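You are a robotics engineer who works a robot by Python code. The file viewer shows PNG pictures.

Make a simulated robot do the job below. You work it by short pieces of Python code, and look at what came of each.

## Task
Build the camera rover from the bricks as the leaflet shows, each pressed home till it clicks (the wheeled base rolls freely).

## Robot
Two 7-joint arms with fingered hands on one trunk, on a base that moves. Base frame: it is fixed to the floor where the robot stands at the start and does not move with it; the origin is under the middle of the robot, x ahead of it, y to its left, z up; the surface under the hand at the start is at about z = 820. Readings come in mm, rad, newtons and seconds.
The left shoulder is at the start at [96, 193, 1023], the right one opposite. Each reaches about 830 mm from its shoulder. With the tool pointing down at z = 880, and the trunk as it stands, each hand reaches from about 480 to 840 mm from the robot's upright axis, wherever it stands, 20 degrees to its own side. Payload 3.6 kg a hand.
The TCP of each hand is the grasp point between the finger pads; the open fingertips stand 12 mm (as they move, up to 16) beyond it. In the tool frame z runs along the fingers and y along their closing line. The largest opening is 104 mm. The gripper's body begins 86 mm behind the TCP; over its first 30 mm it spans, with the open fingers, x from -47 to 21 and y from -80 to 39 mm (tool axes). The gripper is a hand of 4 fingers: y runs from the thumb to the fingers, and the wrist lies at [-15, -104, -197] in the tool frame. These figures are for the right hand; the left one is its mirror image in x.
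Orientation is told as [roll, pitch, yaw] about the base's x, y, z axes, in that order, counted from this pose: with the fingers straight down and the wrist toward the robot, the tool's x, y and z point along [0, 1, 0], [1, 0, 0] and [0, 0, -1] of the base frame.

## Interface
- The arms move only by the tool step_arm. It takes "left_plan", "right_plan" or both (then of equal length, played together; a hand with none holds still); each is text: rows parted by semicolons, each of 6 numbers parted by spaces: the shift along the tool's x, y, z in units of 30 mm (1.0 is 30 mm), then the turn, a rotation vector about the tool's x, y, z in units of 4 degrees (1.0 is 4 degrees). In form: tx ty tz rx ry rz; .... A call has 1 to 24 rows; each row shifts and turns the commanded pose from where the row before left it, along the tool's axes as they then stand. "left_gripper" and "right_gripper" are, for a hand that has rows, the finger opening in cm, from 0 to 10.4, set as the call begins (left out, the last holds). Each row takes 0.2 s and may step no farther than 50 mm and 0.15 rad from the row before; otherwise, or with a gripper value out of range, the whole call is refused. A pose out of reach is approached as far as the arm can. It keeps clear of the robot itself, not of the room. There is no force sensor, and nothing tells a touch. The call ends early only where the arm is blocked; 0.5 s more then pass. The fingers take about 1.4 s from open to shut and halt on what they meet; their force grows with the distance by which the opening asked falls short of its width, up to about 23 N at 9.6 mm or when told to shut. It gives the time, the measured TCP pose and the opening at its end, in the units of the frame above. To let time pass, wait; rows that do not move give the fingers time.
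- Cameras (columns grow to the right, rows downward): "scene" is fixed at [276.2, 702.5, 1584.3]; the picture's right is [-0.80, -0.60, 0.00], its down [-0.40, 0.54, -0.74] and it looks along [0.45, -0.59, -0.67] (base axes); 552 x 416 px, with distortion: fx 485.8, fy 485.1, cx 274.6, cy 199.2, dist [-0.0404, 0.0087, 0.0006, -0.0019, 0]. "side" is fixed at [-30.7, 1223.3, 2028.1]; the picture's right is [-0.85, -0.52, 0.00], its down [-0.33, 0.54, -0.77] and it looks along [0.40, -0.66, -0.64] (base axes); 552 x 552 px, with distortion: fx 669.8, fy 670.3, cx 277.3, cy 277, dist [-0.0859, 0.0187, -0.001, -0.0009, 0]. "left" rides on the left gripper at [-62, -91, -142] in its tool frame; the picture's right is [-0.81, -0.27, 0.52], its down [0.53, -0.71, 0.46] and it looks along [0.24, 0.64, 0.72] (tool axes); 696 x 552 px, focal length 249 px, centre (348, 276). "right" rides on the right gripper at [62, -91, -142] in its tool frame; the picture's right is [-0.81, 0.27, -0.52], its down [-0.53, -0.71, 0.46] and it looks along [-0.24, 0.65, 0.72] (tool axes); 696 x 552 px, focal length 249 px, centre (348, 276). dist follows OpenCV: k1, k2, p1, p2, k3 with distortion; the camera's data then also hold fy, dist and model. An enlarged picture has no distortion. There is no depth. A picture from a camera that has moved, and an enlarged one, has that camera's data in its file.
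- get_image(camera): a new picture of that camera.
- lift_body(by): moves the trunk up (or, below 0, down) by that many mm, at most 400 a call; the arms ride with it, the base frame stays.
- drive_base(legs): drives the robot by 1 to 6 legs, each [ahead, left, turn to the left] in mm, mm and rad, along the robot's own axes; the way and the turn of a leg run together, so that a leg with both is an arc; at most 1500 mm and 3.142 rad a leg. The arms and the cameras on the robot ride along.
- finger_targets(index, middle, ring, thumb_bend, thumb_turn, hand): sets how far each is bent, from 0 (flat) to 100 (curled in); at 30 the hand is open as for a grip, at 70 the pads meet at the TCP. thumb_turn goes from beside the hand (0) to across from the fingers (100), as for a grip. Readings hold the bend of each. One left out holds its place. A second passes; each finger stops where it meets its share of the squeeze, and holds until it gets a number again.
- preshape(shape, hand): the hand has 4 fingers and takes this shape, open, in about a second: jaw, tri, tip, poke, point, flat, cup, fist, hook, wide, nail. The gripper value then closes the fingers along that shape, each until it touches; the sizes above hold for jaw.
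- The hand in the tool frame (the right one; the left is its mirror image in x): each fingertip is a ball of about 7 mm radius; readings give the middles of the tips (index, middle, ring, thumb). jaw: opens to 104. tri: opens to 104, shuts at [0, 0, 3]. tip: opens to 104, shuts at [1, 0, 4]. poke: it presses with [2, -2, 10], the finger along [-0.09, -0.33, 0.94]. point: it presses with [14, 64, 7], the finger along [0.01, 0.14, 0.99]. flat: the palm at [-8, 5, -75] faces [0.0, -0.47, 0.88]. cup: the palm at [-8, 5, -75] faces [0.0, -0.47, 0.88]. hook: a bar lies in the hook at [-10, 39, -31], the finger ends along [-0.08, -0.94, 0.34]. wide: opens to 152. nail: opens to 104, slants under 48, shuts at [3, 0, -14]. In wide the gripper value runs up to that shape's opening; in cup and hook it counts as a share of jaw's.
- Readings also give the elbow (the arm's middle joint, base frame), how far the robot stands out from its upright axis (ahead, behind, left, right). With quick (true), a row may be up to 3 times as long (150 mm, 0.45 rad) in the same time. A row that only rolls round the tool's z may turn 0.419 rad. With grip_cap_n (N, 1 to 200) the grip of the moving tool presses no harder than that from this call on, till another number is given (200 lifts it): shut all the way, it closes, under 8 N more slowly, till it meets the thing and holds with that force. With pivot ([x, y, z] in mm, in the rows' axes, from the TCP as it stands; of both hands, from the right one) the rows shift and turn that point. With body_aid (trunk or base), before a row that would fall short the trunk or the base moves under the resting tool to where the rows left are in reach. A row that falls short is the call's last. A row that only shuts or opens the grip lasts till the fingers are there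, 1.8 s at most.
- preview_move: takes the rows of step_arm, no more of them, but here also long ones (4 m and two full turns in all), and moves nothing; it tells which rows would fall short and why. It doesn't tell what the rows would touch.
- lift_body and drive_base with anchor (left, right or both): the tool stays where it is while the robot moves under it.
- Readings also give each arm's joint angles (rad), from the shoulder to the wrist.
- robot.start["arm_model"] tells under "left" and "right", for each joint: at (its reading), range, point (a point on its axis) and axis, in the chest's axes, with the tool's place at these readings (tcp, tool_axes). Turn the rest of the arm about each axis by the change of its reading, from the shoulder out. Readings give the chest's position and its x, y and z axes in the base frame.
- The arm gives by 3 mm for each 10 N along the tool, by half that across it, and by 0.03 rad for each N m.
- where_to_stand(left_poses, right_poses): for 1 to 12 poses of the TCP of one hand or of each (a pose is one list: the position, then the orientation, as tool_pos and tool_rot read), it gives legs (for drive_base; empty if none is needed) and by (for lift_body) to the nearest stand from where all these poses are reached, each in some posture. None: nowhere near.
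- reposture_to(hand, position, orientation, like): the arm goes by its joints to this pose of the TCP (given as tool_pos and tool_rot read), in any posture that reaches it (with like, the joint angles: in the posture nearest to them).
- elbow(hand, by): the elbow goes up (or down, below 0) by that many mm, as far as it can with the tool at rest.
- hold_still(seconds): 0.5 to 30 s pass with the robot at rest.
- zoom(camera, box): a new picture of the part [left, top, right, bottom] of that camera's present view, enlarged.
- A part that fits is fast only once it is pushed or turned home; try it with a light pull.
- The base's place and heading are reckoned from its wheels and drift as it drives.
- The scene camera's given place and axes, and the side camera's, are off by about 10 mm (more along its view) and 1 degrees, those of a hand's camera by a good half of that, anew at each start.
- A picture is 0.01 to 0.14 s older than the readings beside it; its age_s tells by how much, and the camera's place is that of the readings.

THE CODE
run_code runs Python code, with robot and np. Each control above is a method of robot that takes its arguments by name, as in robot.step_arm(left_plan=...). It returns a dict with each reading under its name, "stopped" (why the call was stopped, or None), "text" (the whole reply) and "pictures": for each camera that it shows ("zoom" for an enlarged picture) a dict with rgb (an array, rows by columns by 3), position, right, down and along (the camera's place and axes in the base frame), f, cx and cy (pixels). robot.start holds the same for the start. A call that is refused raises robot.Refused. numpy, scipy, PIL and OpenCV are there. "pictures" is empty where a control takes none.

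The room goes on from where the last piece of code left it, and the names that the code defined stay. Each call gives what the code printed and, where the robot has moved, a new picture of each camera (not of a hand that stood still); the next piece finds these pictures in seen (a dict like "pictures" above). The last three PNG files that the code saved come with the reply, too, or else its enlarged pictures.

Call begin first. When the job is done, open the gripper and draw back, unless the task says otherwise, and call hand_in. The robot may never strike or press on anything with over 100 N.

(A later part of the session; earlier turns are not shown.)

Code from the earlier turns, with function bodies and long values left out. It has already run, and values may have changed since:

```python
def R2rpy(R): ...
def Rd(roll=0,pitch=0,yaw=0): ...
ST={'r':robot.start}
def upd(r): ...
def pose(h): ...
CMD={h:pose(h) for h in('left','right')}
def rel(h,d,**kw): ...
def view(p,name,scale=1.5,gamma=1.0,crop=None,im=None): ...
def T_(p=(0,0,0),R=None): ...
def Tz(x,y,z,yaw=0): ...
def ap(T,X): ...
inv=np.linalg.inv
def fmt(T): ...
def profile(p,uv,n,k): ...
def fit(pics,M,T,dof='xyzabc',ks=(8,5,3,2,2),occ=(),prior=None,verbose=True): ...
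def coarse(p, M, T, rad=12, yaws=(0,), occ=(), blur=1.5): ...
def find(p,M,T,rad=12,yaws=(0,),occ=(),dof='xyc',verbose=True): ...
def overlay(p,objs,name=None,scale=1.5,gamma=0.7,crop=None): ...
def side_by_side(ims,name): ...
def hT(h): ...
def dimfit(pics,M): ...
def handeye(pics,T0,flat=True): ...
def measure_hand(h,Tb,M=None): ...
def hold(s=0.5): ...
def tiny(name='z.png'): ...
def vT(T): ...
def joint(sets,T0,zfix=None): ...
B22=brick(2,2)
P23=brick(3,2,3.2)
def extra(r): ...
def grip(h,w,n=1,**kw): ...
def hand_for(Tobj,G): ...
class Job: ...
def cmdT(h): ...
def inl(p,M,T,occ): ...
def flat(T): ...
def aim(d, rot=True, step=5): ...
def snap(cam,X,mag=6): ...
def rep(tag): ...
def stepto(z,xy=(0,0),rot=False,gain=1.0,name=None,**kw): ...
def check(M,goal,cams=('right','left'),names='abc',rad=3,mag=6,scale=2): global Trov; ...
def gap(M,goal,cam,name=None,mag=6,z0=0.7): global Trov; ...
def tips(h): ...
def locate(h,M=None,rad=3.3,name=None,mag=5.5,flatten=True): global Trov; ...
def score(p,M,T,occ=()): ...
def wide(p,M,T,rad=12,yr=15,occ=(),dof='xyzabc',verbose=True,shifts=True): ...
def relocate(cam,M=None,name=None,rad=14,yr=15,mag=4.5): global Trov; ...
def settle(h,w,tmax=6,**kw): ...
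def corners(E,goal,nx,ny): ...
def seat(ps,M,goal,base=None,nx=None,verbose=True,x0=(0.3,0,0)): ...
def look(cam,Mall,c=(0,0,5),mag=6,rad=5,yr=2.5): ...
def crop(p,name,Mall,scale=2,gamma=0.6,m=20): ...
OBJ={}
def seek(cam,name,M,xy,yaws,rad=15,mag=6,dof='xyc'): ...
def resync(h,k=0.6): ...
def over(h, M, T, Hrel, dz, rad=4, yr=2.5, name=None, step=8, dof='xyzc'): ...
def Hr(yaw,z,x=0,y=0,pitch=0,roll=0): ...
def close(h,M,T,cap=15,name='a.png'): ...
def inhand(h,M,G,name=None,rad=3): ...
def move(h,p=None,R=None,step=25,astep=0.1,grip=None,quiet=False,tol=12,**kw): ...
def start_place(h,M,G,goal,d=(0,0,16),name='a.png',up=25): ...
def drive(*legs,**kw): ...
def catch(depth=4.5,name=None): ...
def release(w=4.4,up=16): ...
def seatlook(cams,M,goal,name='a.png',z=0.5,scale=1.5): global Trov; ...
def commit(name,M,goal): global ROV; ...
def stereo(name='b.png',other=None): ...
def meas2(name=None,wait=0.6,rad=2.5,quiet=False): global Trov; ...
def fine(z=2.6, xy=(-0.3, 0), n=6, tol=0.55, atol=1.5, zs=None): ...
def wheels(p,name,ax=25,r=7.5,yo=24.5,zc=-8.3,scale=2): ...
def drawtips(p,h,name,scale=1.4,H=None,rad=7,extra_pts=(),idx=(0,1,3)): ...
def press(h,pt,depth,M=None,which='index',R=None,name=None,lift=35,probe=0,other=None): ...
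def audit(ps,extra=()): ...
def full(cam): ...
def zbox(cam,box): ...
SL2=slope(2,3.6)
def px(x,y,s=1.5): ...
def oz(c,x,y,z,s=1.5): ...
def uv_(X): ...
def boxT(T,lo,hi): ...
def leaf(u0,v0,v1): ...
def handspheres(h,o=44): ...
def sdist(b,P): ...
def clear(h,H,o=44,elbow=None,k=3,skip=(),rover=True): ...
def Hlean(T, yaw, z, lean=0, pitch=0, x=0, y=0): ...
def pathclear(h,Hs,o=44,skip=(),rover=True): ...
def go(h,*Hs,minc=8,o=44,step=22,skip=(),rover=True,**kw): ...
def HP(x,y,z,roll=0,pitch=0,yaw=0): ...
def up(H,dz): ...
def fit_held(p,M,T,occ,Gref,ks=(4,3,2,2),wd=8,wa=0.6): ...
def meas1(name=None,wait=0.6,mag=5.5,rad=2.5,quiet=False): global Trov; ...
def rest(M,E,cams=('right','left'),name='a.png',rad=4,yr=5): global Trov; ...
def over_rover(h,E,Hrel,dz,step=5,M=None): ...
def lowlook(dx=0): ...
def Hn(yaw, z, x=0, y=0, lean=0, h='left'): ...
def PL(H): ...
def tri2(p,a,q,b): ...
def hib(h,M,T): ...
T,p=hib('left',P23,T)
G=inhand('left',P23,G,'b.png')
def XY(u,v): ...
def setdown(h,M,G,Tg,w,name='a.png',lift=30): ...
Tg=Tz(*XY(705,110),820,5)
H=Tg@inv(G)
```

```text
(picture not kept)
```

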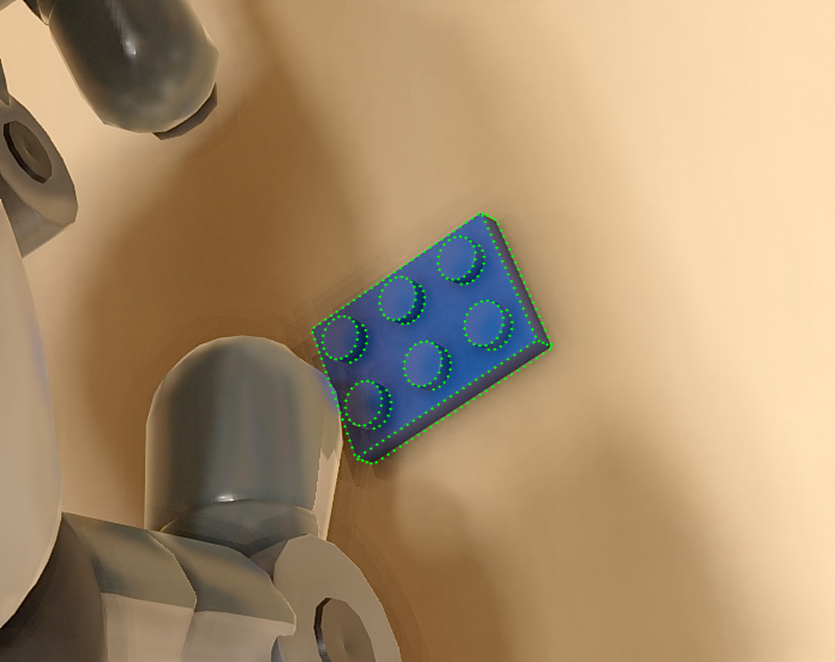

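```python
tiny()
rel('left',[0,0,50],step=15,quiet=True)
upd(robot.preshape(shape='tip',hand='left')); hold(1.0); settle('left',3.0,grip_cap_n=200)
T=OBJ['grey1']
for yaw,lean in ((0,0),(0,-10),(-90,0),(-90,10)):
    H=Hlean(T,yaw,11.2,lean); print('grey1',yaw,lean,uv_(ap(H,[15,-104,-197])).round(),clear('left',H,30,None,3))
T=OBJ['bslope1']
for yaw,lean in ((90,0),(90,10),(90,20),(90,30),(0,0),(0,10)):
    H=Hlean(T,yaw,11.2,lean); print('bslope1',yaw,lean,uv_(ap(H,[15,-104,-197])).round(),clear('left',H,30,None,3))
```

```text
opening 29.2 tips [[-0.2, 22.0, 4.2], [-0.2, -22.6, 2.5]]
grey1 0 0 [ 795.  105. 1028.] [(7.7, 'gleaf', 'cam'), (17.2, 'table', 't2'), (31.3, 'rover', 't3')]
grey1 0 -10 [ 804.  138. 1023.] [(16.9, 'table', 't2'), (32.4, 'rover', 't3'), (34.0, 'gleaf', 'cam')]
grey1 -90 0 [ 934.  156. 1028.] [(-0.5, 'rleaf', 'wrist'), (0.1, 'wall', 'wrist'), (17.2, 'table', 't2')]
grey1 -90 10 [ 900.  166. 1028.] [(-16.2, 'rleaf', 'wrist'), (16.9, 'table', 't2'), (31.6, 'servo', 't4')]
bslope1 90 0 [ 814.  148. 1028.] [(6.8, 'servo', 't3'), (17.2, 'table', 't2'), (30.4, 'rleaf', 'p3')]
bslope1 90 10 [ 810.  113. 1028.] [(11.8, 'servo', 't3'), (16.9, 'table', 't2'), (33.5, 'wall', 'm4')]
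bslope1 90 20 [ 807.   79. 1021.] [(15.9, 'table', 't2'), (16.2, 'servo', 't2'), (22.0, 'gleaf', 'wrist')]
bslope1 90 30 [ 803.   46. 1009.] [(-10.2, 'gleaf', 'wrist'), (14.3, 'table', 't2'), (18.5, 'servo', 't2')]
bslope1 0 0 [ 942.  224. 1028.] [(-32.2, 'rleaf', 'wrist'), (-7.8, 'wall', 'wrist'), (17.2, 'table', 't2')]
bslope1 0 10 [ 907.  228. 1028.] [(-62.5, 'rleaf', 'wrist'), (16.9, 'table', 't2'), (27.1, 'wall', 'wrist')]
at 741 s; pictures: scene, left, side, z.png
```

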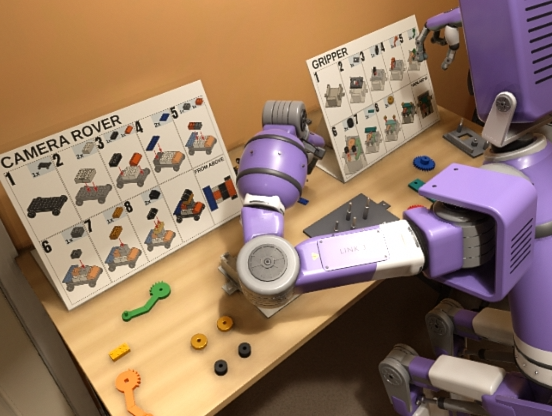

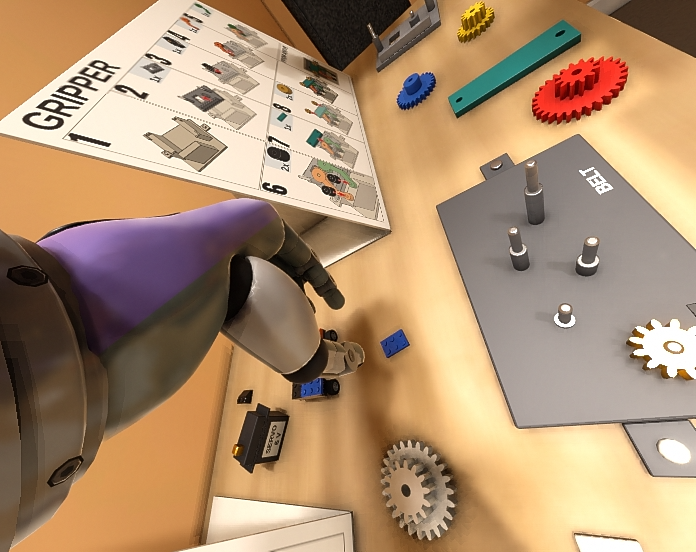

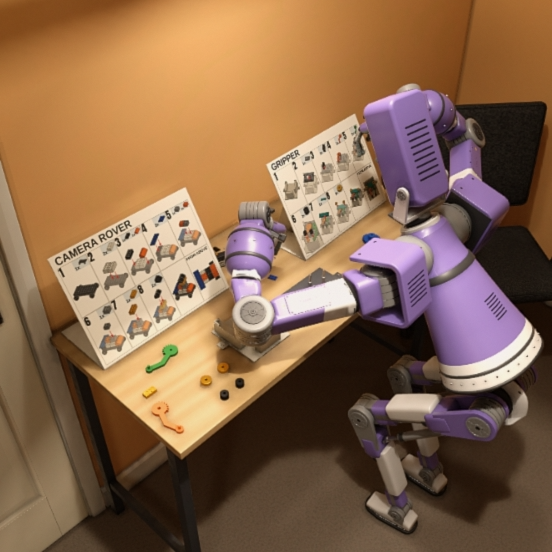

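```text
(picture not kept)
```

```python
tiny()
T=OBJ['grey1']; Hrel=Hlean(np.eye(4),0,11.2,-10); Hp=T@Hrel
go('left',HP(*XY(780,100),920,-5,0,-50),up(Hp,70),up(Hp,30),o=30)
T=over('left',B22,T,Hrel,10,rad=6,yr=5)
T=over('left',B22,T,Hrel,0,rad=3,name='a.png',step=4)
print(clear('left',hT('left'),30,ST['r']['left_elbow'],4))
T,p=hib('left',B22,T); print(Hrel[:3,3])
```

```text
left at [ 884.3 -102.3  861.8] path min (34.0, 'gleaf', 'cam') now [(33.9, 'gleaf', 'cam'), (36.0, 'fixture', 'arm1.0')] q [ 2.   0.7 -1.1  1.6  1.2 -1.2  0.6]
brick xyz 886.34 -100.80 819.56 rpy 0.00 0.00 -26.82 score 0.61 hand in brick [-0.8 -2.4 42.3]
brick xyz 885.83 -100.90 820.05 rpy 0.00 0.00 -26.89 score 0.79 hand in brick [-0.4  0.8 21. ]
[(17.6, 'table', 't2'), (25.6, 'fixture', 'arm1.0'), (33.2, 'rover', 't3'), (35.4, 'gleaf', 'cam')]
hand in brick [ 0.22  0.44 13.24] brick xyz 886.93 -102.17 819.54 rpy 0.00 0.00 -26.83 sc 0.83 cmd [ 887.7 -100.1  830.4] pose [ 887.1 -100.9  832. ]
[ 0.          0.60776862 11.14682714]
at 749 s; pictures: scene, left, side, z.png, a.png
```

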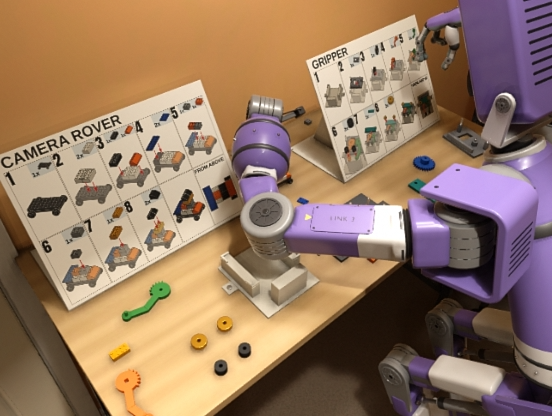

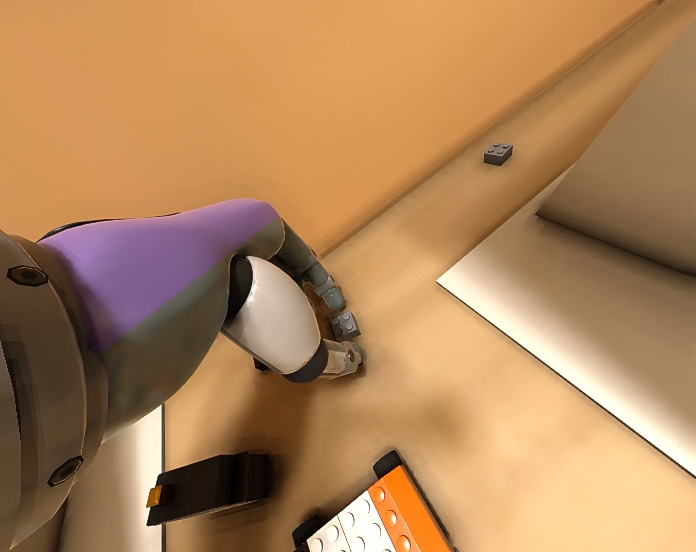

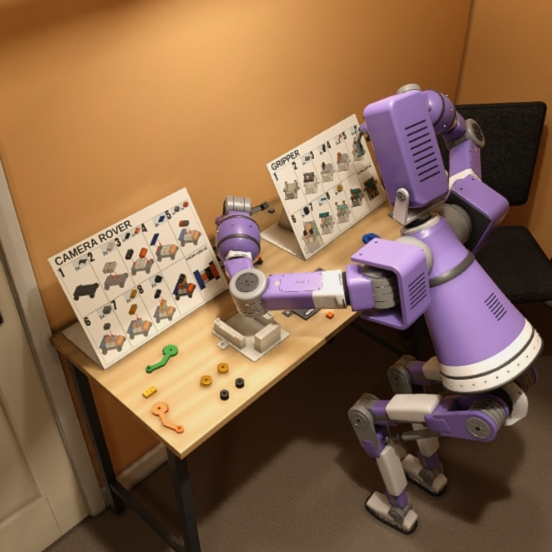

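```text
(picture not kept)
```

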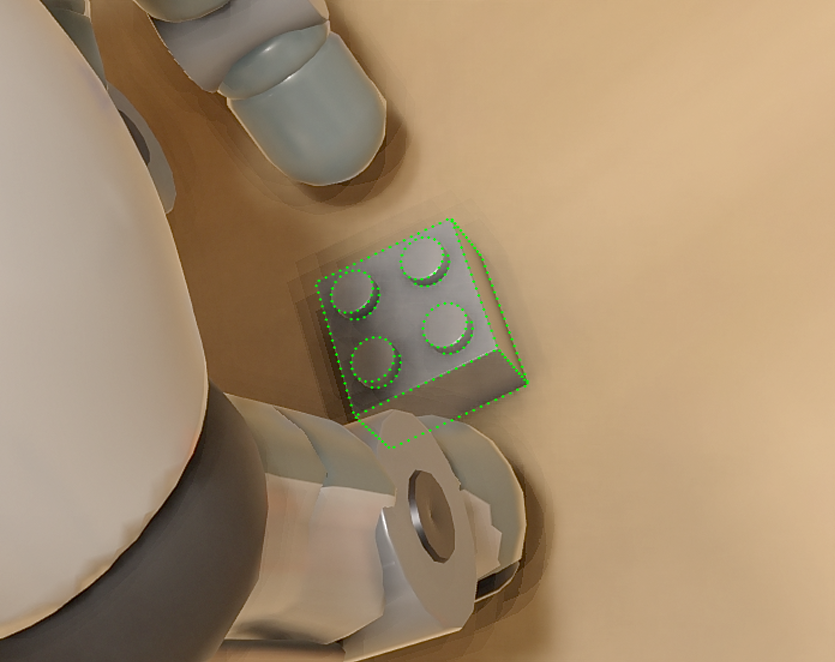

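```python
tiny()
rel('left',[0,0,1.1],quiet=True)
G=close('left',B22,T,cap=10,name='b.png')
rel('left',[0,0,10],step=5,quiet=True); G=inhand('left',B22,G)
assert abs(G[2,3]-11.5)<3
Tg=Tz(*XY(730,72),820,-12)
H=Tg@inv(G); print(np.degrees(R2rpy(H[:3,:3])).round(1))
go('left',up(cmdT('left'),45),up(H,60),up(H,25),o=16)
OBJ['grey1']=setdown('left',B22,G,Tg,3.0)
```

```text
opening 7.8 tips [[-0.8, 9.7, 4.3], [0.5, -14.9, 3.2]]
in hand xyz 1.78 -1.79 13.32 rpy -169.98 -1.12 91.96 score 0.60
in hand xyz 2.21 -1.31 14.25 rpy -169.71 -1.84 91.54 score 0.63 open 7.6
[-10.3  -1.5 -10.2]
left at [732.6 -62.6 859.7] path min (17.1, 'rover', 'itip') now [(16.6, 'rover', 'itip'), (42.1, 'fixture', 'arm1.0')] q [ 1.9  1.  -1.2  2.3  1.  -1.5  1.3]
in hand xyz 2.14 -1.24 14.12 rpy -170.07 -0.66 92.97 score 0.64 open 8.9
piece z 822.5
lag 0.1 z 821.4; lag 0.2 z 820.3; lag -0.7 z 818.2; opening 28.0 tips [[-0.6, 21.7, 5.6], [-0.3, -22.8, 3.7]]
xyz 729.01 -62.25 820.00 rpy 0.00 0.00 -10.36 sc 0.60
at 768 s; pictures: scene, left, side, z.png, b.png, a.png
```

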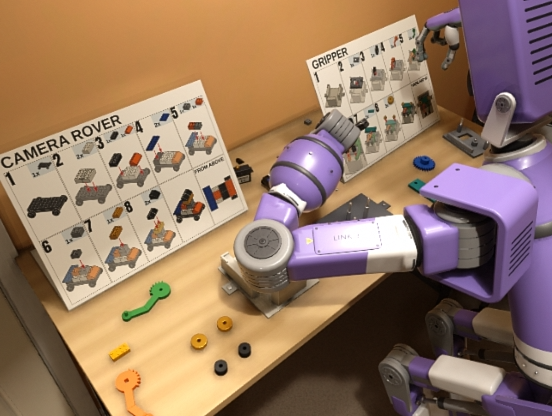

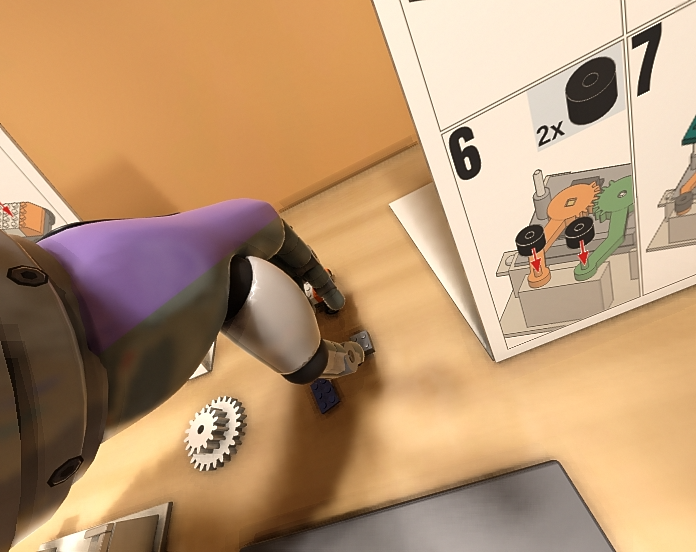

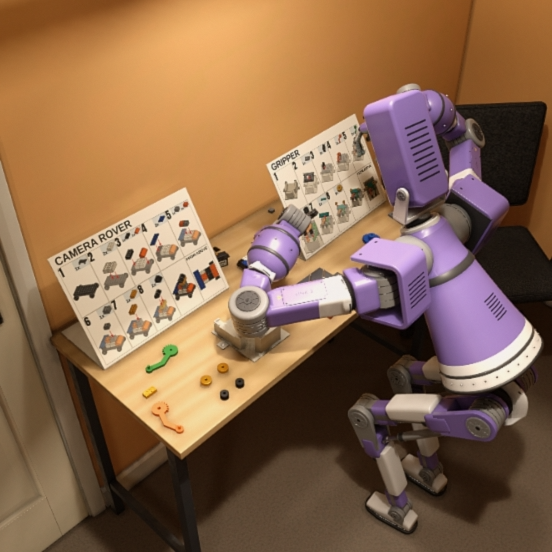

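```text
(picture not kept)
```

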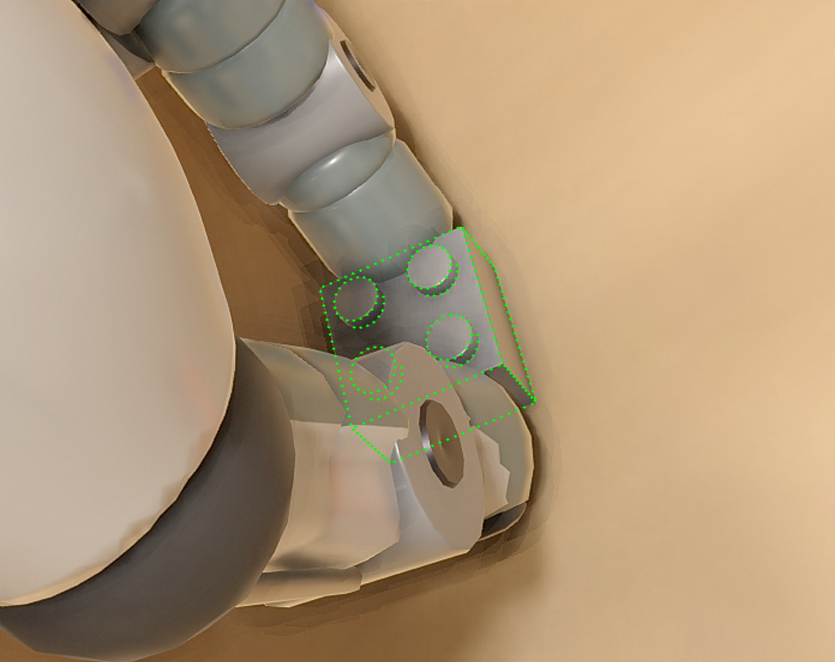

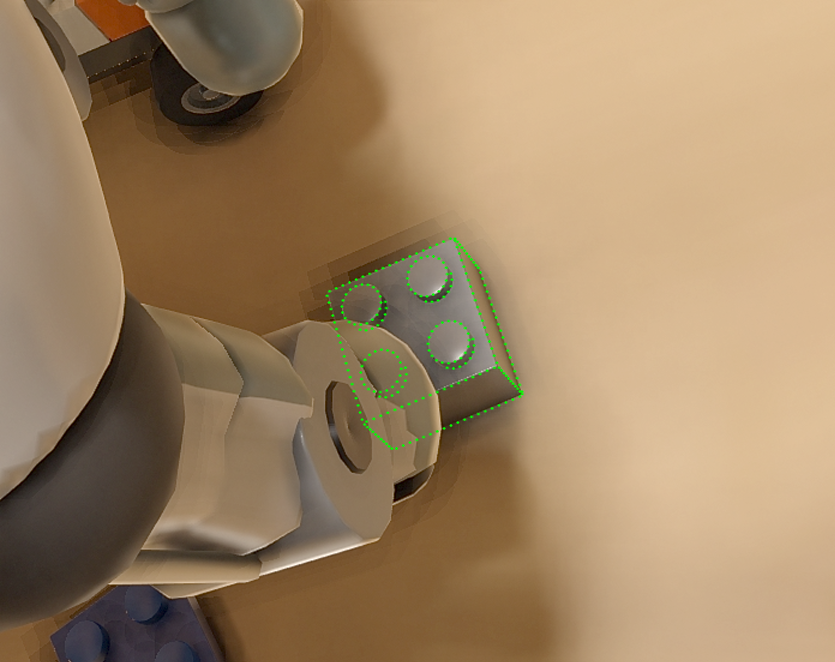

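```python
tiny()
T=OBJ['bslope1']; Hrel=Hlean(np.eye(4),90,11.0,15,x=-2.5); Hp=T@Hrel
go('left',up(cmdT('left'),40),HP(*XY(830,115),925,5,0,-15),up(Hp,80),up(Hp,35),o=30)
T=over('left',SL2,T,Hrel,14,rad=6,yr=5,name='a.png')
print(clear('left',hT('left'),30,ST['r']['left_elbow'],4))
```

```text
left at [922.2 -45.8 866.2] path min (13.5, 'rover', 'itip') now [(18.9, 'gleaf', 'cam'), (19.3, 'servo', 't2')] q [ 2.1  0.6 -1.3  1.5  0.9 -1.4  0.7]
brick xyz 924.76 -44.85 817.91 rpy 0.00 0.00 -106.76 score 0.66 hand in brick [ 1.7 -0.8 48.7]
[(13.1, 'servo', 't2'), (26.8, 'table', 't2'), (30.3, 'gleaf', 'cam'), (32.8, 'wall', 'm4')]
at 775 s; pictures: scene, left, side, z.png, a.png
```

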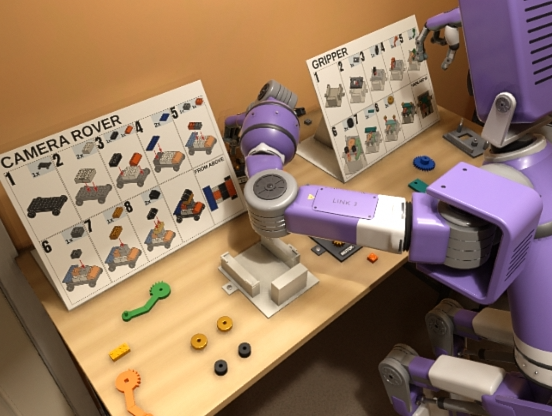

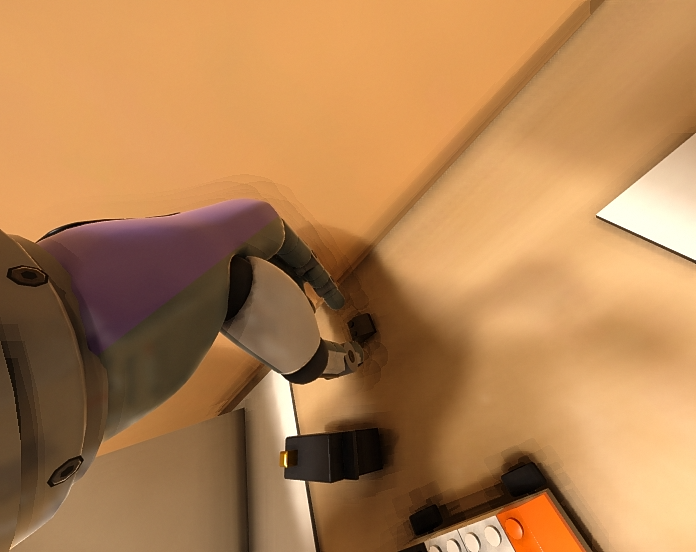

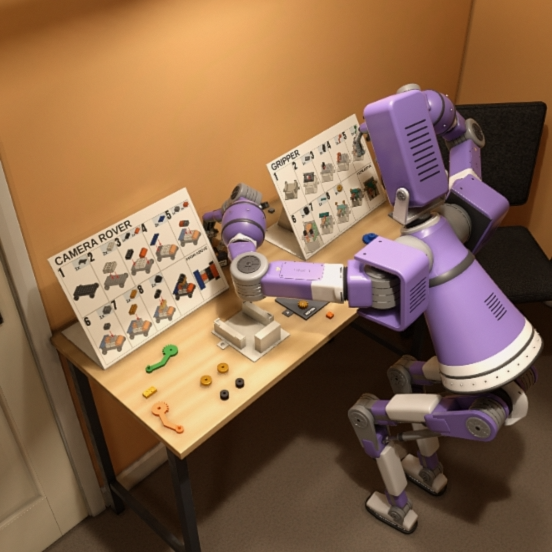

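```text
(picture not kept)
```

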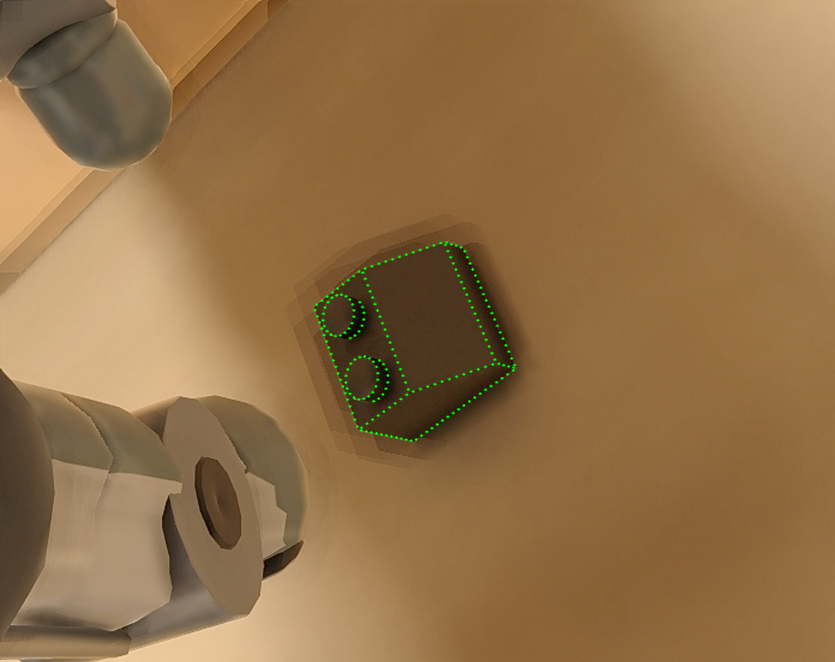

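```python
tiny()
T=over('left',SL2,T,Hrel,5,rad=4,dof='xyc',step=5)
T=over('left',SL2,T,Hrel,0.3,rad=3,dof='xyc',step=3)
T,p=hib('left',SL2,T); print(Hrel[:3,3]); overlay(p,[(SL2,T)],'a.png',1.2,0.5)
```

```text
brick xyz 923.44 -45.42 820.00 rpy 0.00 0.00 -106.27 score 0.46 hand in brick [-2.9  2.2 21.9]
brick xyz 923.83 -45.87 820.00 rpy 0.00 0.00 -106.68 score 0.57 hand in brick [-1.  -0.8 16.6]
hand in brick [-0.03 -1.   14.54] brick xyz 924.89 -44.40 818.85 rpy 0.00 0.00 -106.75 sc 0.60 cmd [923.  -42.9 830.7] pose [923.3 -43.4 831.6]
[-1.59413334e+00 -2.01142804e-16  1.08807404e+01]
at 778 s; pictures: scene, left, side, z.png, a.png
```

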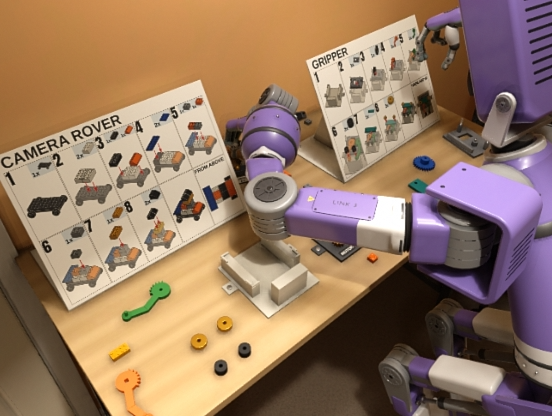

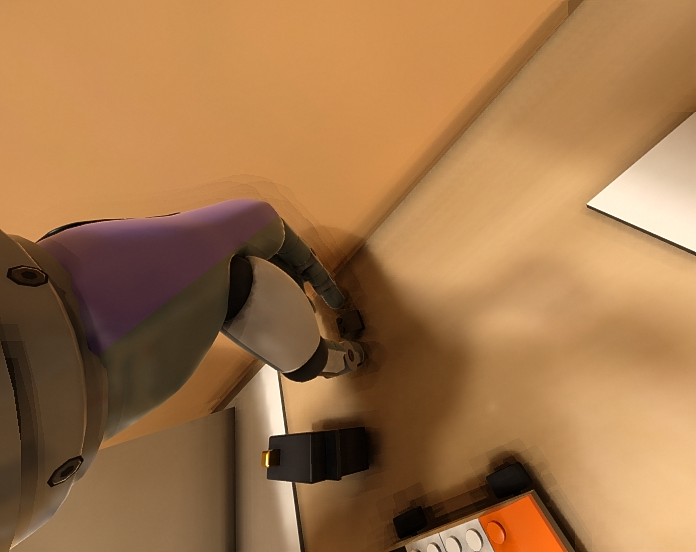

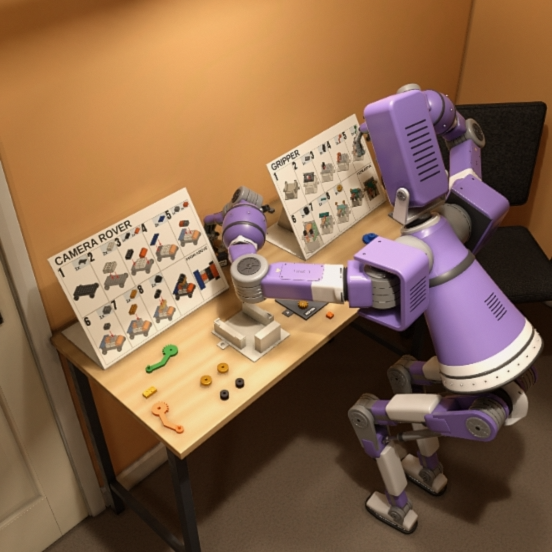

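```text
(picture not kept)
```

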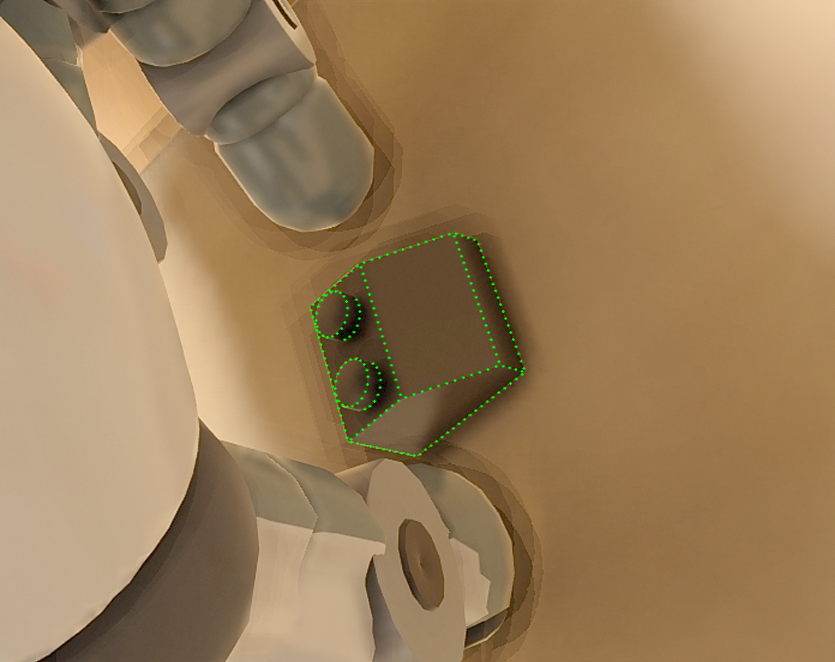

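```python
tiny()
for i in range(3):
    rel('left',[0,0,-1.2],quiet=True); T,p=hib('left',SL2,T)
print(ST['r']['left_fingertips'])
```

```text
hand in brick [-0.86 -1.05 14.47] brick xyz 925.22 -44.28 817.57 rpy 0.00 0.00 -106.69 sc 0.63 cmd [923.  -42.9 829.5] pose [924.3 -42.9 833.2]
hand in brick [-0.21 -0.7  14.59] brick xyz 924.96 -43.81 819.31 rpy 0.00 0.00 -106.73 sc 0.64 cmd [923.  -42.9 828.3] pose [923.6 -43.  833.1]
hand in brick [-0.31 -0.71 14.53] brick xyz 925.01 -43.79 819.28 rpy 0.00 0.00 -106.76 sc 0.67 cmd [923.  -42.9 827.1] pose [923.7 -42.9 833.1]
[[0.4, 22.5, 3.9], [8.6, -4.3, -47.7], [24.5, -6.8, -55.5], [-0.3, -23.0, 3.1]]
at 782 s; pictures: scene, side, z.png
```

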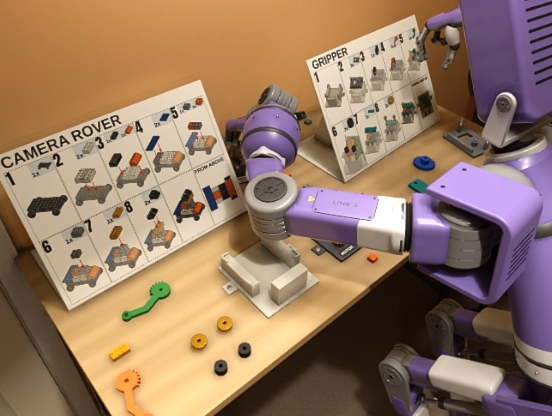

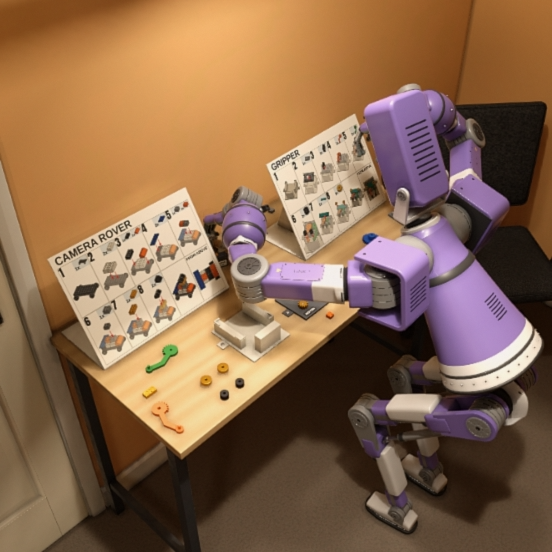

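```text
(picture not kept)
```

```python
tiny()
rel('left',[0,0,5.0],step=2,quiet=True); T,p=hib('left',SL2,T)
rel('left',[0.3,1.2,0.0],quiet=True); T,p=hib('left',SL2,T)
G=close('left',SL2,T,cap=10,name='b.png')
rel('left',[0,0,8],step=4,quiet=True); G=inhand('left',SL2,G,'a.png')
```

```text
hand in brick [-0.93 -0.21 15.  ] brick xyz 925.14 -43.87 819.85 rpy 0.00 0.00 -106.89 sc 0.66 cmd [923.  -42.9 832.1] pose [925.  -42.4 832.9]
hand in brick [-1.24 -1.12 14.86] brick xyz 924.53 -43.95 818.36 rpy 0.00 0.00 -106.79 sc 0.64 cmd [923.3 -41.7 832.1] pose [924.3 -42.4 833.5]
opening 9.6 tips [[-1.0, 12.7, 3.8], [1.0, -13.2, 3.1]]
in hand xyz -5.37 1.49 13.71 rpy 179.80 14.73 -176.30 score 0.42
in hand xyz -6.60 1.67 12.96 rpy 178.97 15.48 179.96 score 0.44 open 10.8
at 788 s; pictures: scene, left, side, z.png, b.png, a.png
```

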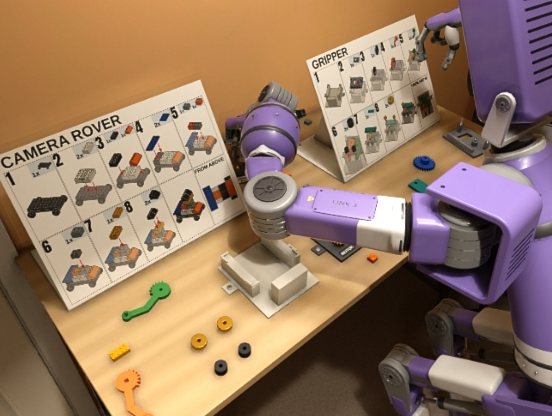

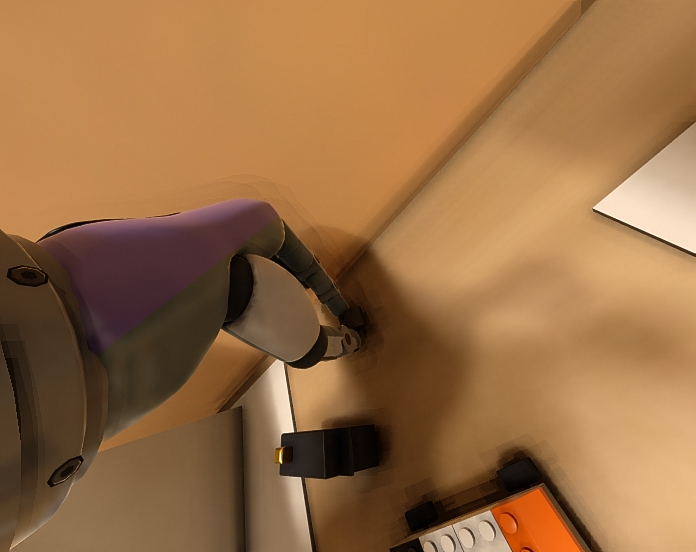

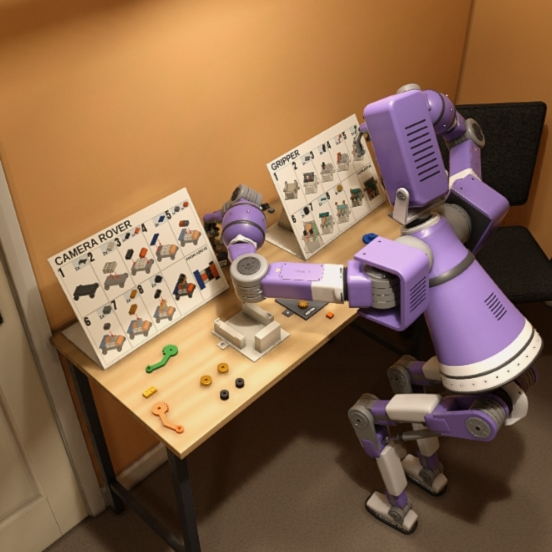

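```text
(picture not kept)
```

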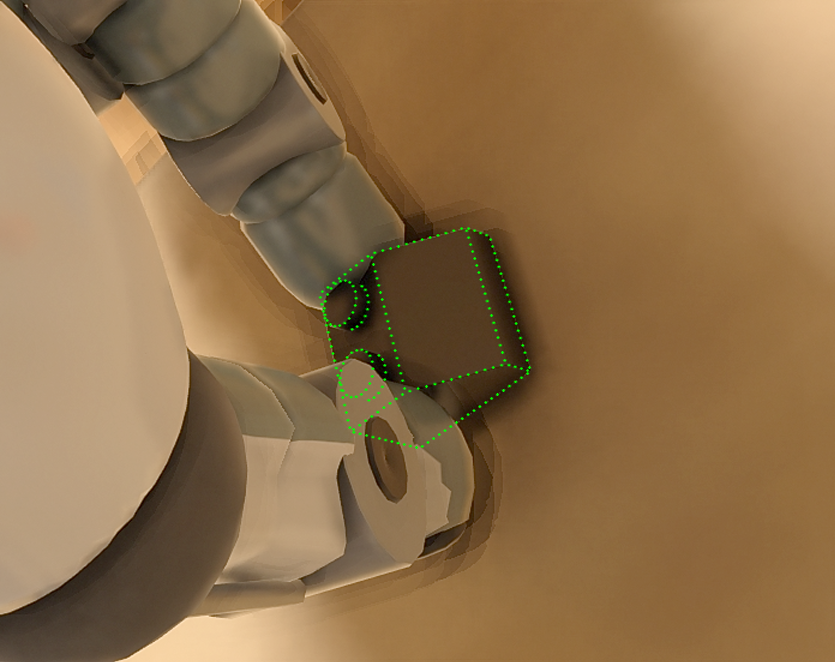

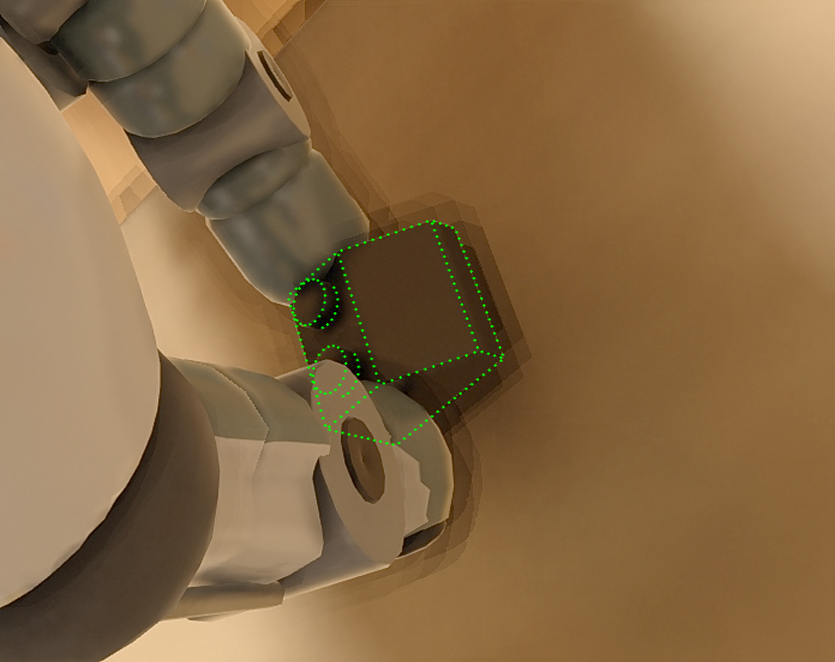

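```python
tiny()
Tg=Tz(*XY(700,45),820,-104)
H=Tg@inv(G); print(np.degrees(R2rpy(H[:3,:3])).round(1),clear('left',H,30,None,4))
Rr=cmdT('left')[:3,:3]
Hs=[up(cmdT('left'),15),T_((*XY(905,125),905),Rd(8,0,-16)),T_((*XY(800,115),905),Rd(8,0,-16)),T_((*XY(705,80),890),Rd(12,0,-15)),up(H,25)]
print(pathclear('left',Hs,16))
go('left',*Hs,o=16)
OBJ['bslope1']=setdown('left',SL2,G,Tg,3.0)
```

```text
[ 15.5  -1.  -14. ] [(9.5, 'gleaf', 'kn'), (19.0, 'table', 't2'), (22.1, 'board', 't2'), (22.6, 'pegs', 't4')]
(14.7, 'gleaf', 'kn', [695.0, -80.0, 859.0])
left at [696.4 -79.6 858.5] path min (14.7, 'gleaf', 'kn') now [(14.9, 'gleaf', 'kn'), (38.2, 'pegs', 't3')] q [ 2.3  0.6 -1.6  2.4  1.  -1.8  1.5]
in hand xyz -5.31 1.77 14.31 rpy 179.29 14.47 -178.32 score 0.42 open 9.5
piece z 823.0
lag 0.9 z 822.7; opening 26.8 tips [[0.3, 23.0, 4.7], [-0.5, -22.9, 3.0]]
xyz 693.89 -82.44 820.00 rpy 0.00 0.00 -102.46 sc 0.55
at 802 s; pictures: scene, left, side, z.png, a.png
```

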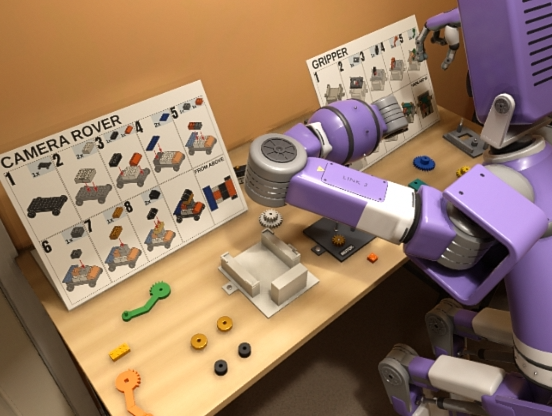

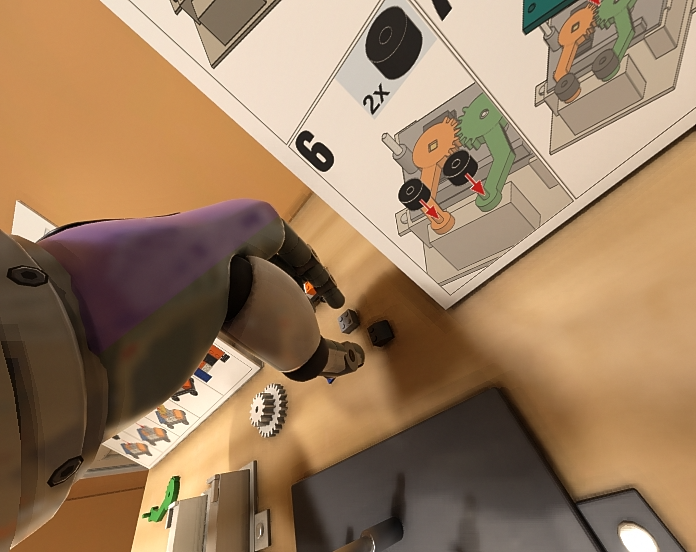

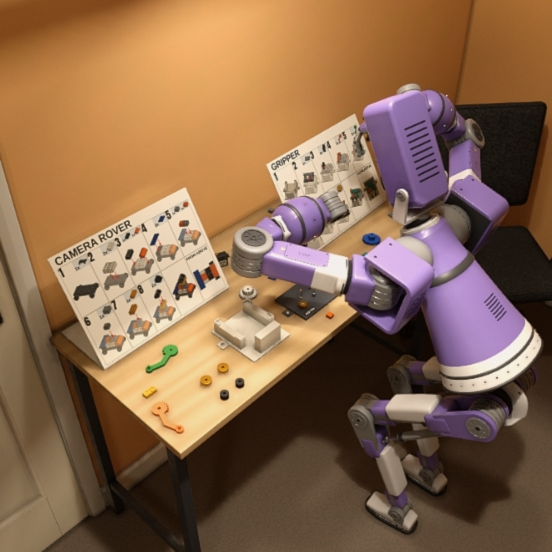

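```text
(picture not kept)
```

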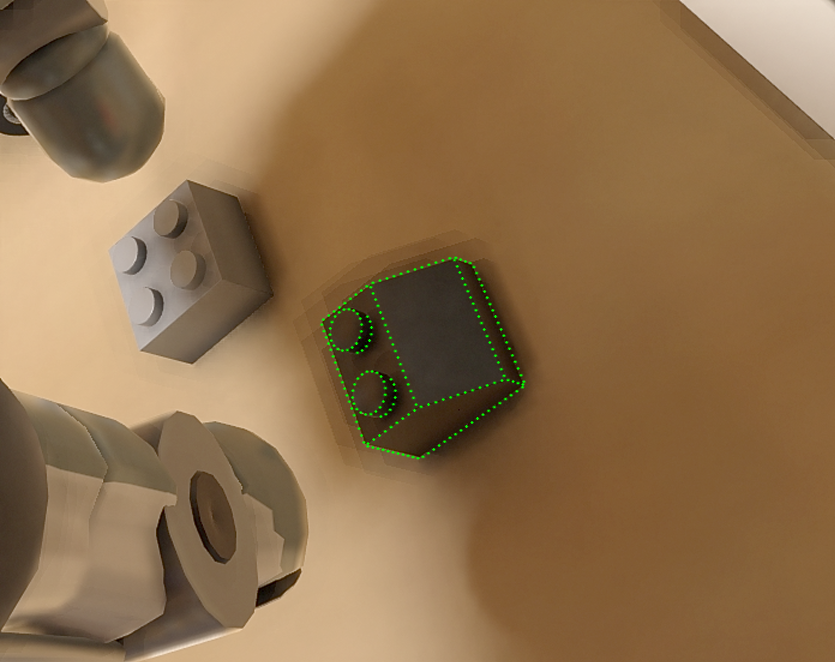

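```python
tiny()
go('left',T_((*XY(705,90),900),Rd(8,0,-16)),T_((*XY(790,115),940),Rd(5,0,-60)),o=30)
upd(robot.preshape(shape='point',hand='left')); hold(1.5); print(ST['r']['left_fingertips'],ST['r']['left_bend'])
tipL=np.array(ST['r']['left_fingertips'][0])
_hs0=handspheres
def handspheres_point(h,o=44):
    n,C,r=_hs0(h,20); C=C.copy()
    for nm,c,rr in (('itip',tipL,7),('i2',tipL+[1,-3,-22],10),('i3',tipL+[2,-7,-48],11),('i4',[-10,50,-70],12),('kn',[-8,40,-90],15),('ttip',ST['r']['left_fingertips'][3],9),('t2',[0,-35,-35],14)):
        C[n.index(nm)]=c; r[n.index(nm)]=rr
    return n,C,r
def Htip(u,v,z,roll,pitch,yaw):
    R=Rd(roll,pitch,yaw); return T_(np.array([*XY(u,v),z])-R@tipL,R)
def shoulder(h='left'):
    A=np.array(ST['r']['chest axes']); return np.array(ST['r']['chest position'])+np.array([20,192.6 if h=='left' else -192.6,0])@A
def elbowpred(H,h='left',dz=0):
    S=shoulder(h); W=ap(H,[15 if h=='left' else -15,-104,-197]); d=np.linalg.norm(W-S); a=(313.4**2-289.4**2+d*d)/(2*d); rr=np.sqrt(max(313.4**2-a*a,0))
    e=(W-S)/d; s=np.cross([0,0,1],e)*(1 if h=='left' else -1); s/=np.linalg.norm(s); upv=np.cross(e,s)*(1 if h=='left' else -1)
    return S+a*e+rr*(s*np.cos(dz)+upv*np.sin(dz)),d
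handspheres=handspheres_point
u2,v2,_=uv_(OBJ['grey2'][:3,3]); print(u2,v2)
for v,roll,pitch,yaw in ((v2,0,-10,-85),(v2,8,-10,-95),(v2,5,-5,-90),(v2,10,0,-95),(-70,10,5,-95),(-20,10,15,-95),(15,10,20,-95)):
    H=Htip(u2,v,838,roll,pitch,yaw); E,d=elbowpred(H)
    print(round(v),roll,pitch,yaw,'W',uv_(ap(H,[15,-104,-197])).round(),'d %.0f'%d,clear('left',H,30,E,4))
```

```text
left at [800.  -32.4 941.5] path min (20.9, 'gleaf', 'kn') now [(71.4, 'gleaf', 'kn'), (80.4, 'rover', 'ttip')] q [ 2.4  1.  -1.4  1.9  1.7 -1.2 -0. ]
[[-14.4, 63.0, 0.5], [10.7, -6.8, -57.0], [24.9, -8.4, -63.1], [-18.2, 31.4, -26.3]] [29.0, 100.0, 100.0, 99.0, 87.0]
927.54467007429 -135.16375229987844
-135 0 -10 -85 W [ 903.   64. 1004.] d 576 [(21.9, 'table', 't2'), (25.0, 'wall', 'm4'), (34.1, 'gfoot', 't2'), (36.3, 'gstrut', 'ttip')]
-135 8 -10 -95 W [ 910.   63. 1006.] d 583 [(23.6, 'table', 't2'), (23.9, 'wall', 'wrist'), (33.6, 'gstrut', 'kn'), (41.6, 'gleaf', 'arm0.2')]
-135 5 -5 -90 W [ 906.   48. 1022.] d 581 [(25.2, 'gleaf', 'arm0.2'), (26.3, 'wall', 'm4'), (29.7, 'table', 'i2'), (33.9, 'gstrut', 'p1')]
-135 10 0 -95 W [ 906.   31. 1038.] d 584 [(7.4, 'gleaf', 'arm0.2'), (27.8, 'wall', 'wrist'), (29.1, 'gstrut', 'p1'), (29.8, 'table', 'i2')]
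-70 10 5 -95 W [ 908.   78. 1051.] d 579 [(26.1, 'wall', 'wrist'), (30.0, 'table', 'i2'), (43.6, 'gstrut', 'kn'), (44.5, 'gfoot', 'itip')]
-20 10 15 -95 W [ 912.   89. 1074.] d 583 [(22.3, 'wall', 'wrist'), (29.9, 'table', 'i2'), (44.5, 'gfoot', 'itip'), (51.4, 'rleaf', 'arm0.2')]
15 10 20 -95 W [ 914.  103. 1083.] d 585 [(20.3, 'wall', 'wrist'), (29.5, 'table', 'i2'), (41.9, 'rleaf', 'arm0.2'), (49.4, 'gfoot', 'itip')]
at 808 s; pictures: scene, left, side, z.png
```

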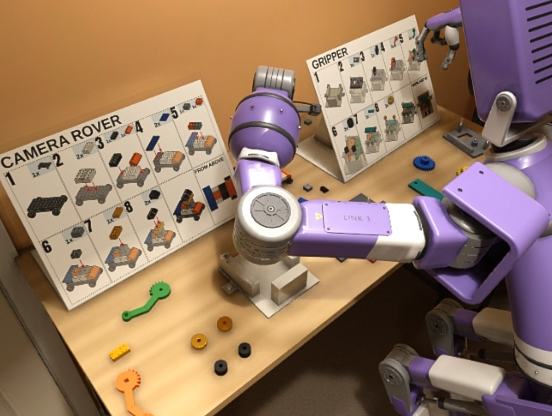

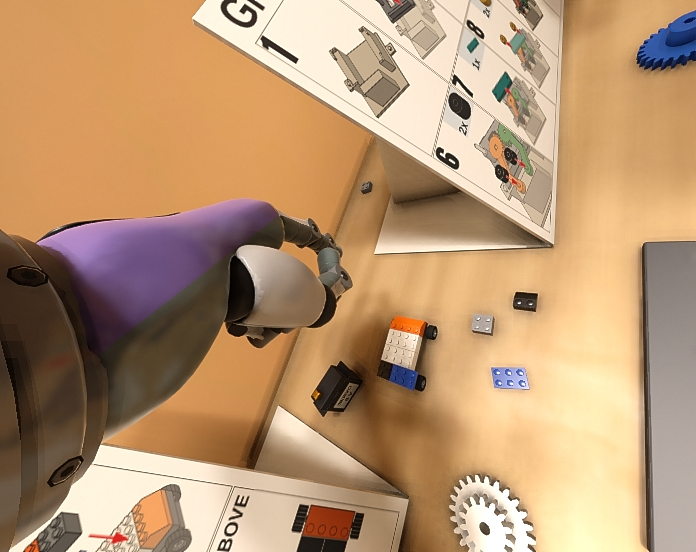

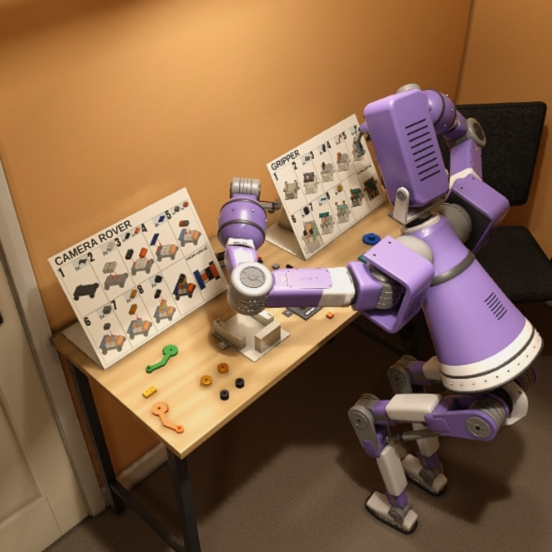

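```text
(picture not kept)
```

```python
tiny()
upd(robot.finger_targets(thumb_bend=92,thumb_turn=100,hand='left')); hold(1.0); print(ST['r']['left_fingertips'],ST['r']['left_bend'])
p=snap('left',ap(hT('left'),tipL),3); view(p,'a.png',1,0.7)
```

```text
[[-14.4, 63.0, 0.5], [10.7, -6.8, -57.0], [24.9, -8.4, -63.1], [-12.8, 29.8, -26.1]] [29.0, 100.0, 100.0, 95.0, 92.0]
at 810 s; pictures: scene, left, side, z.png, a.png
```

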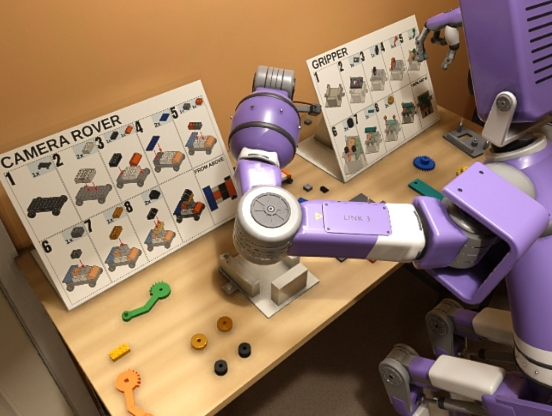

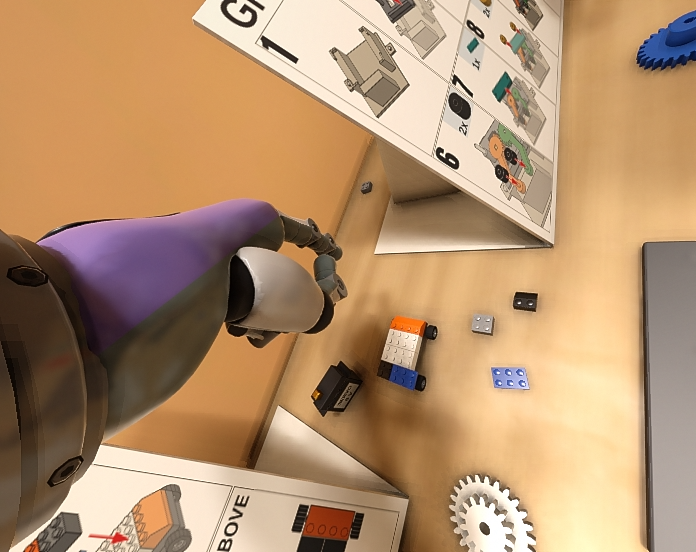

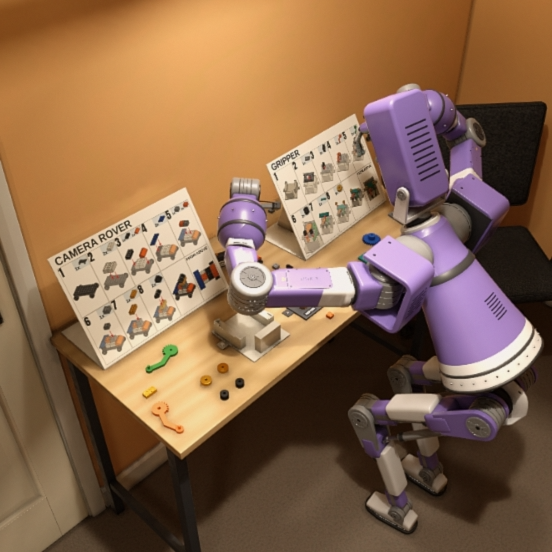

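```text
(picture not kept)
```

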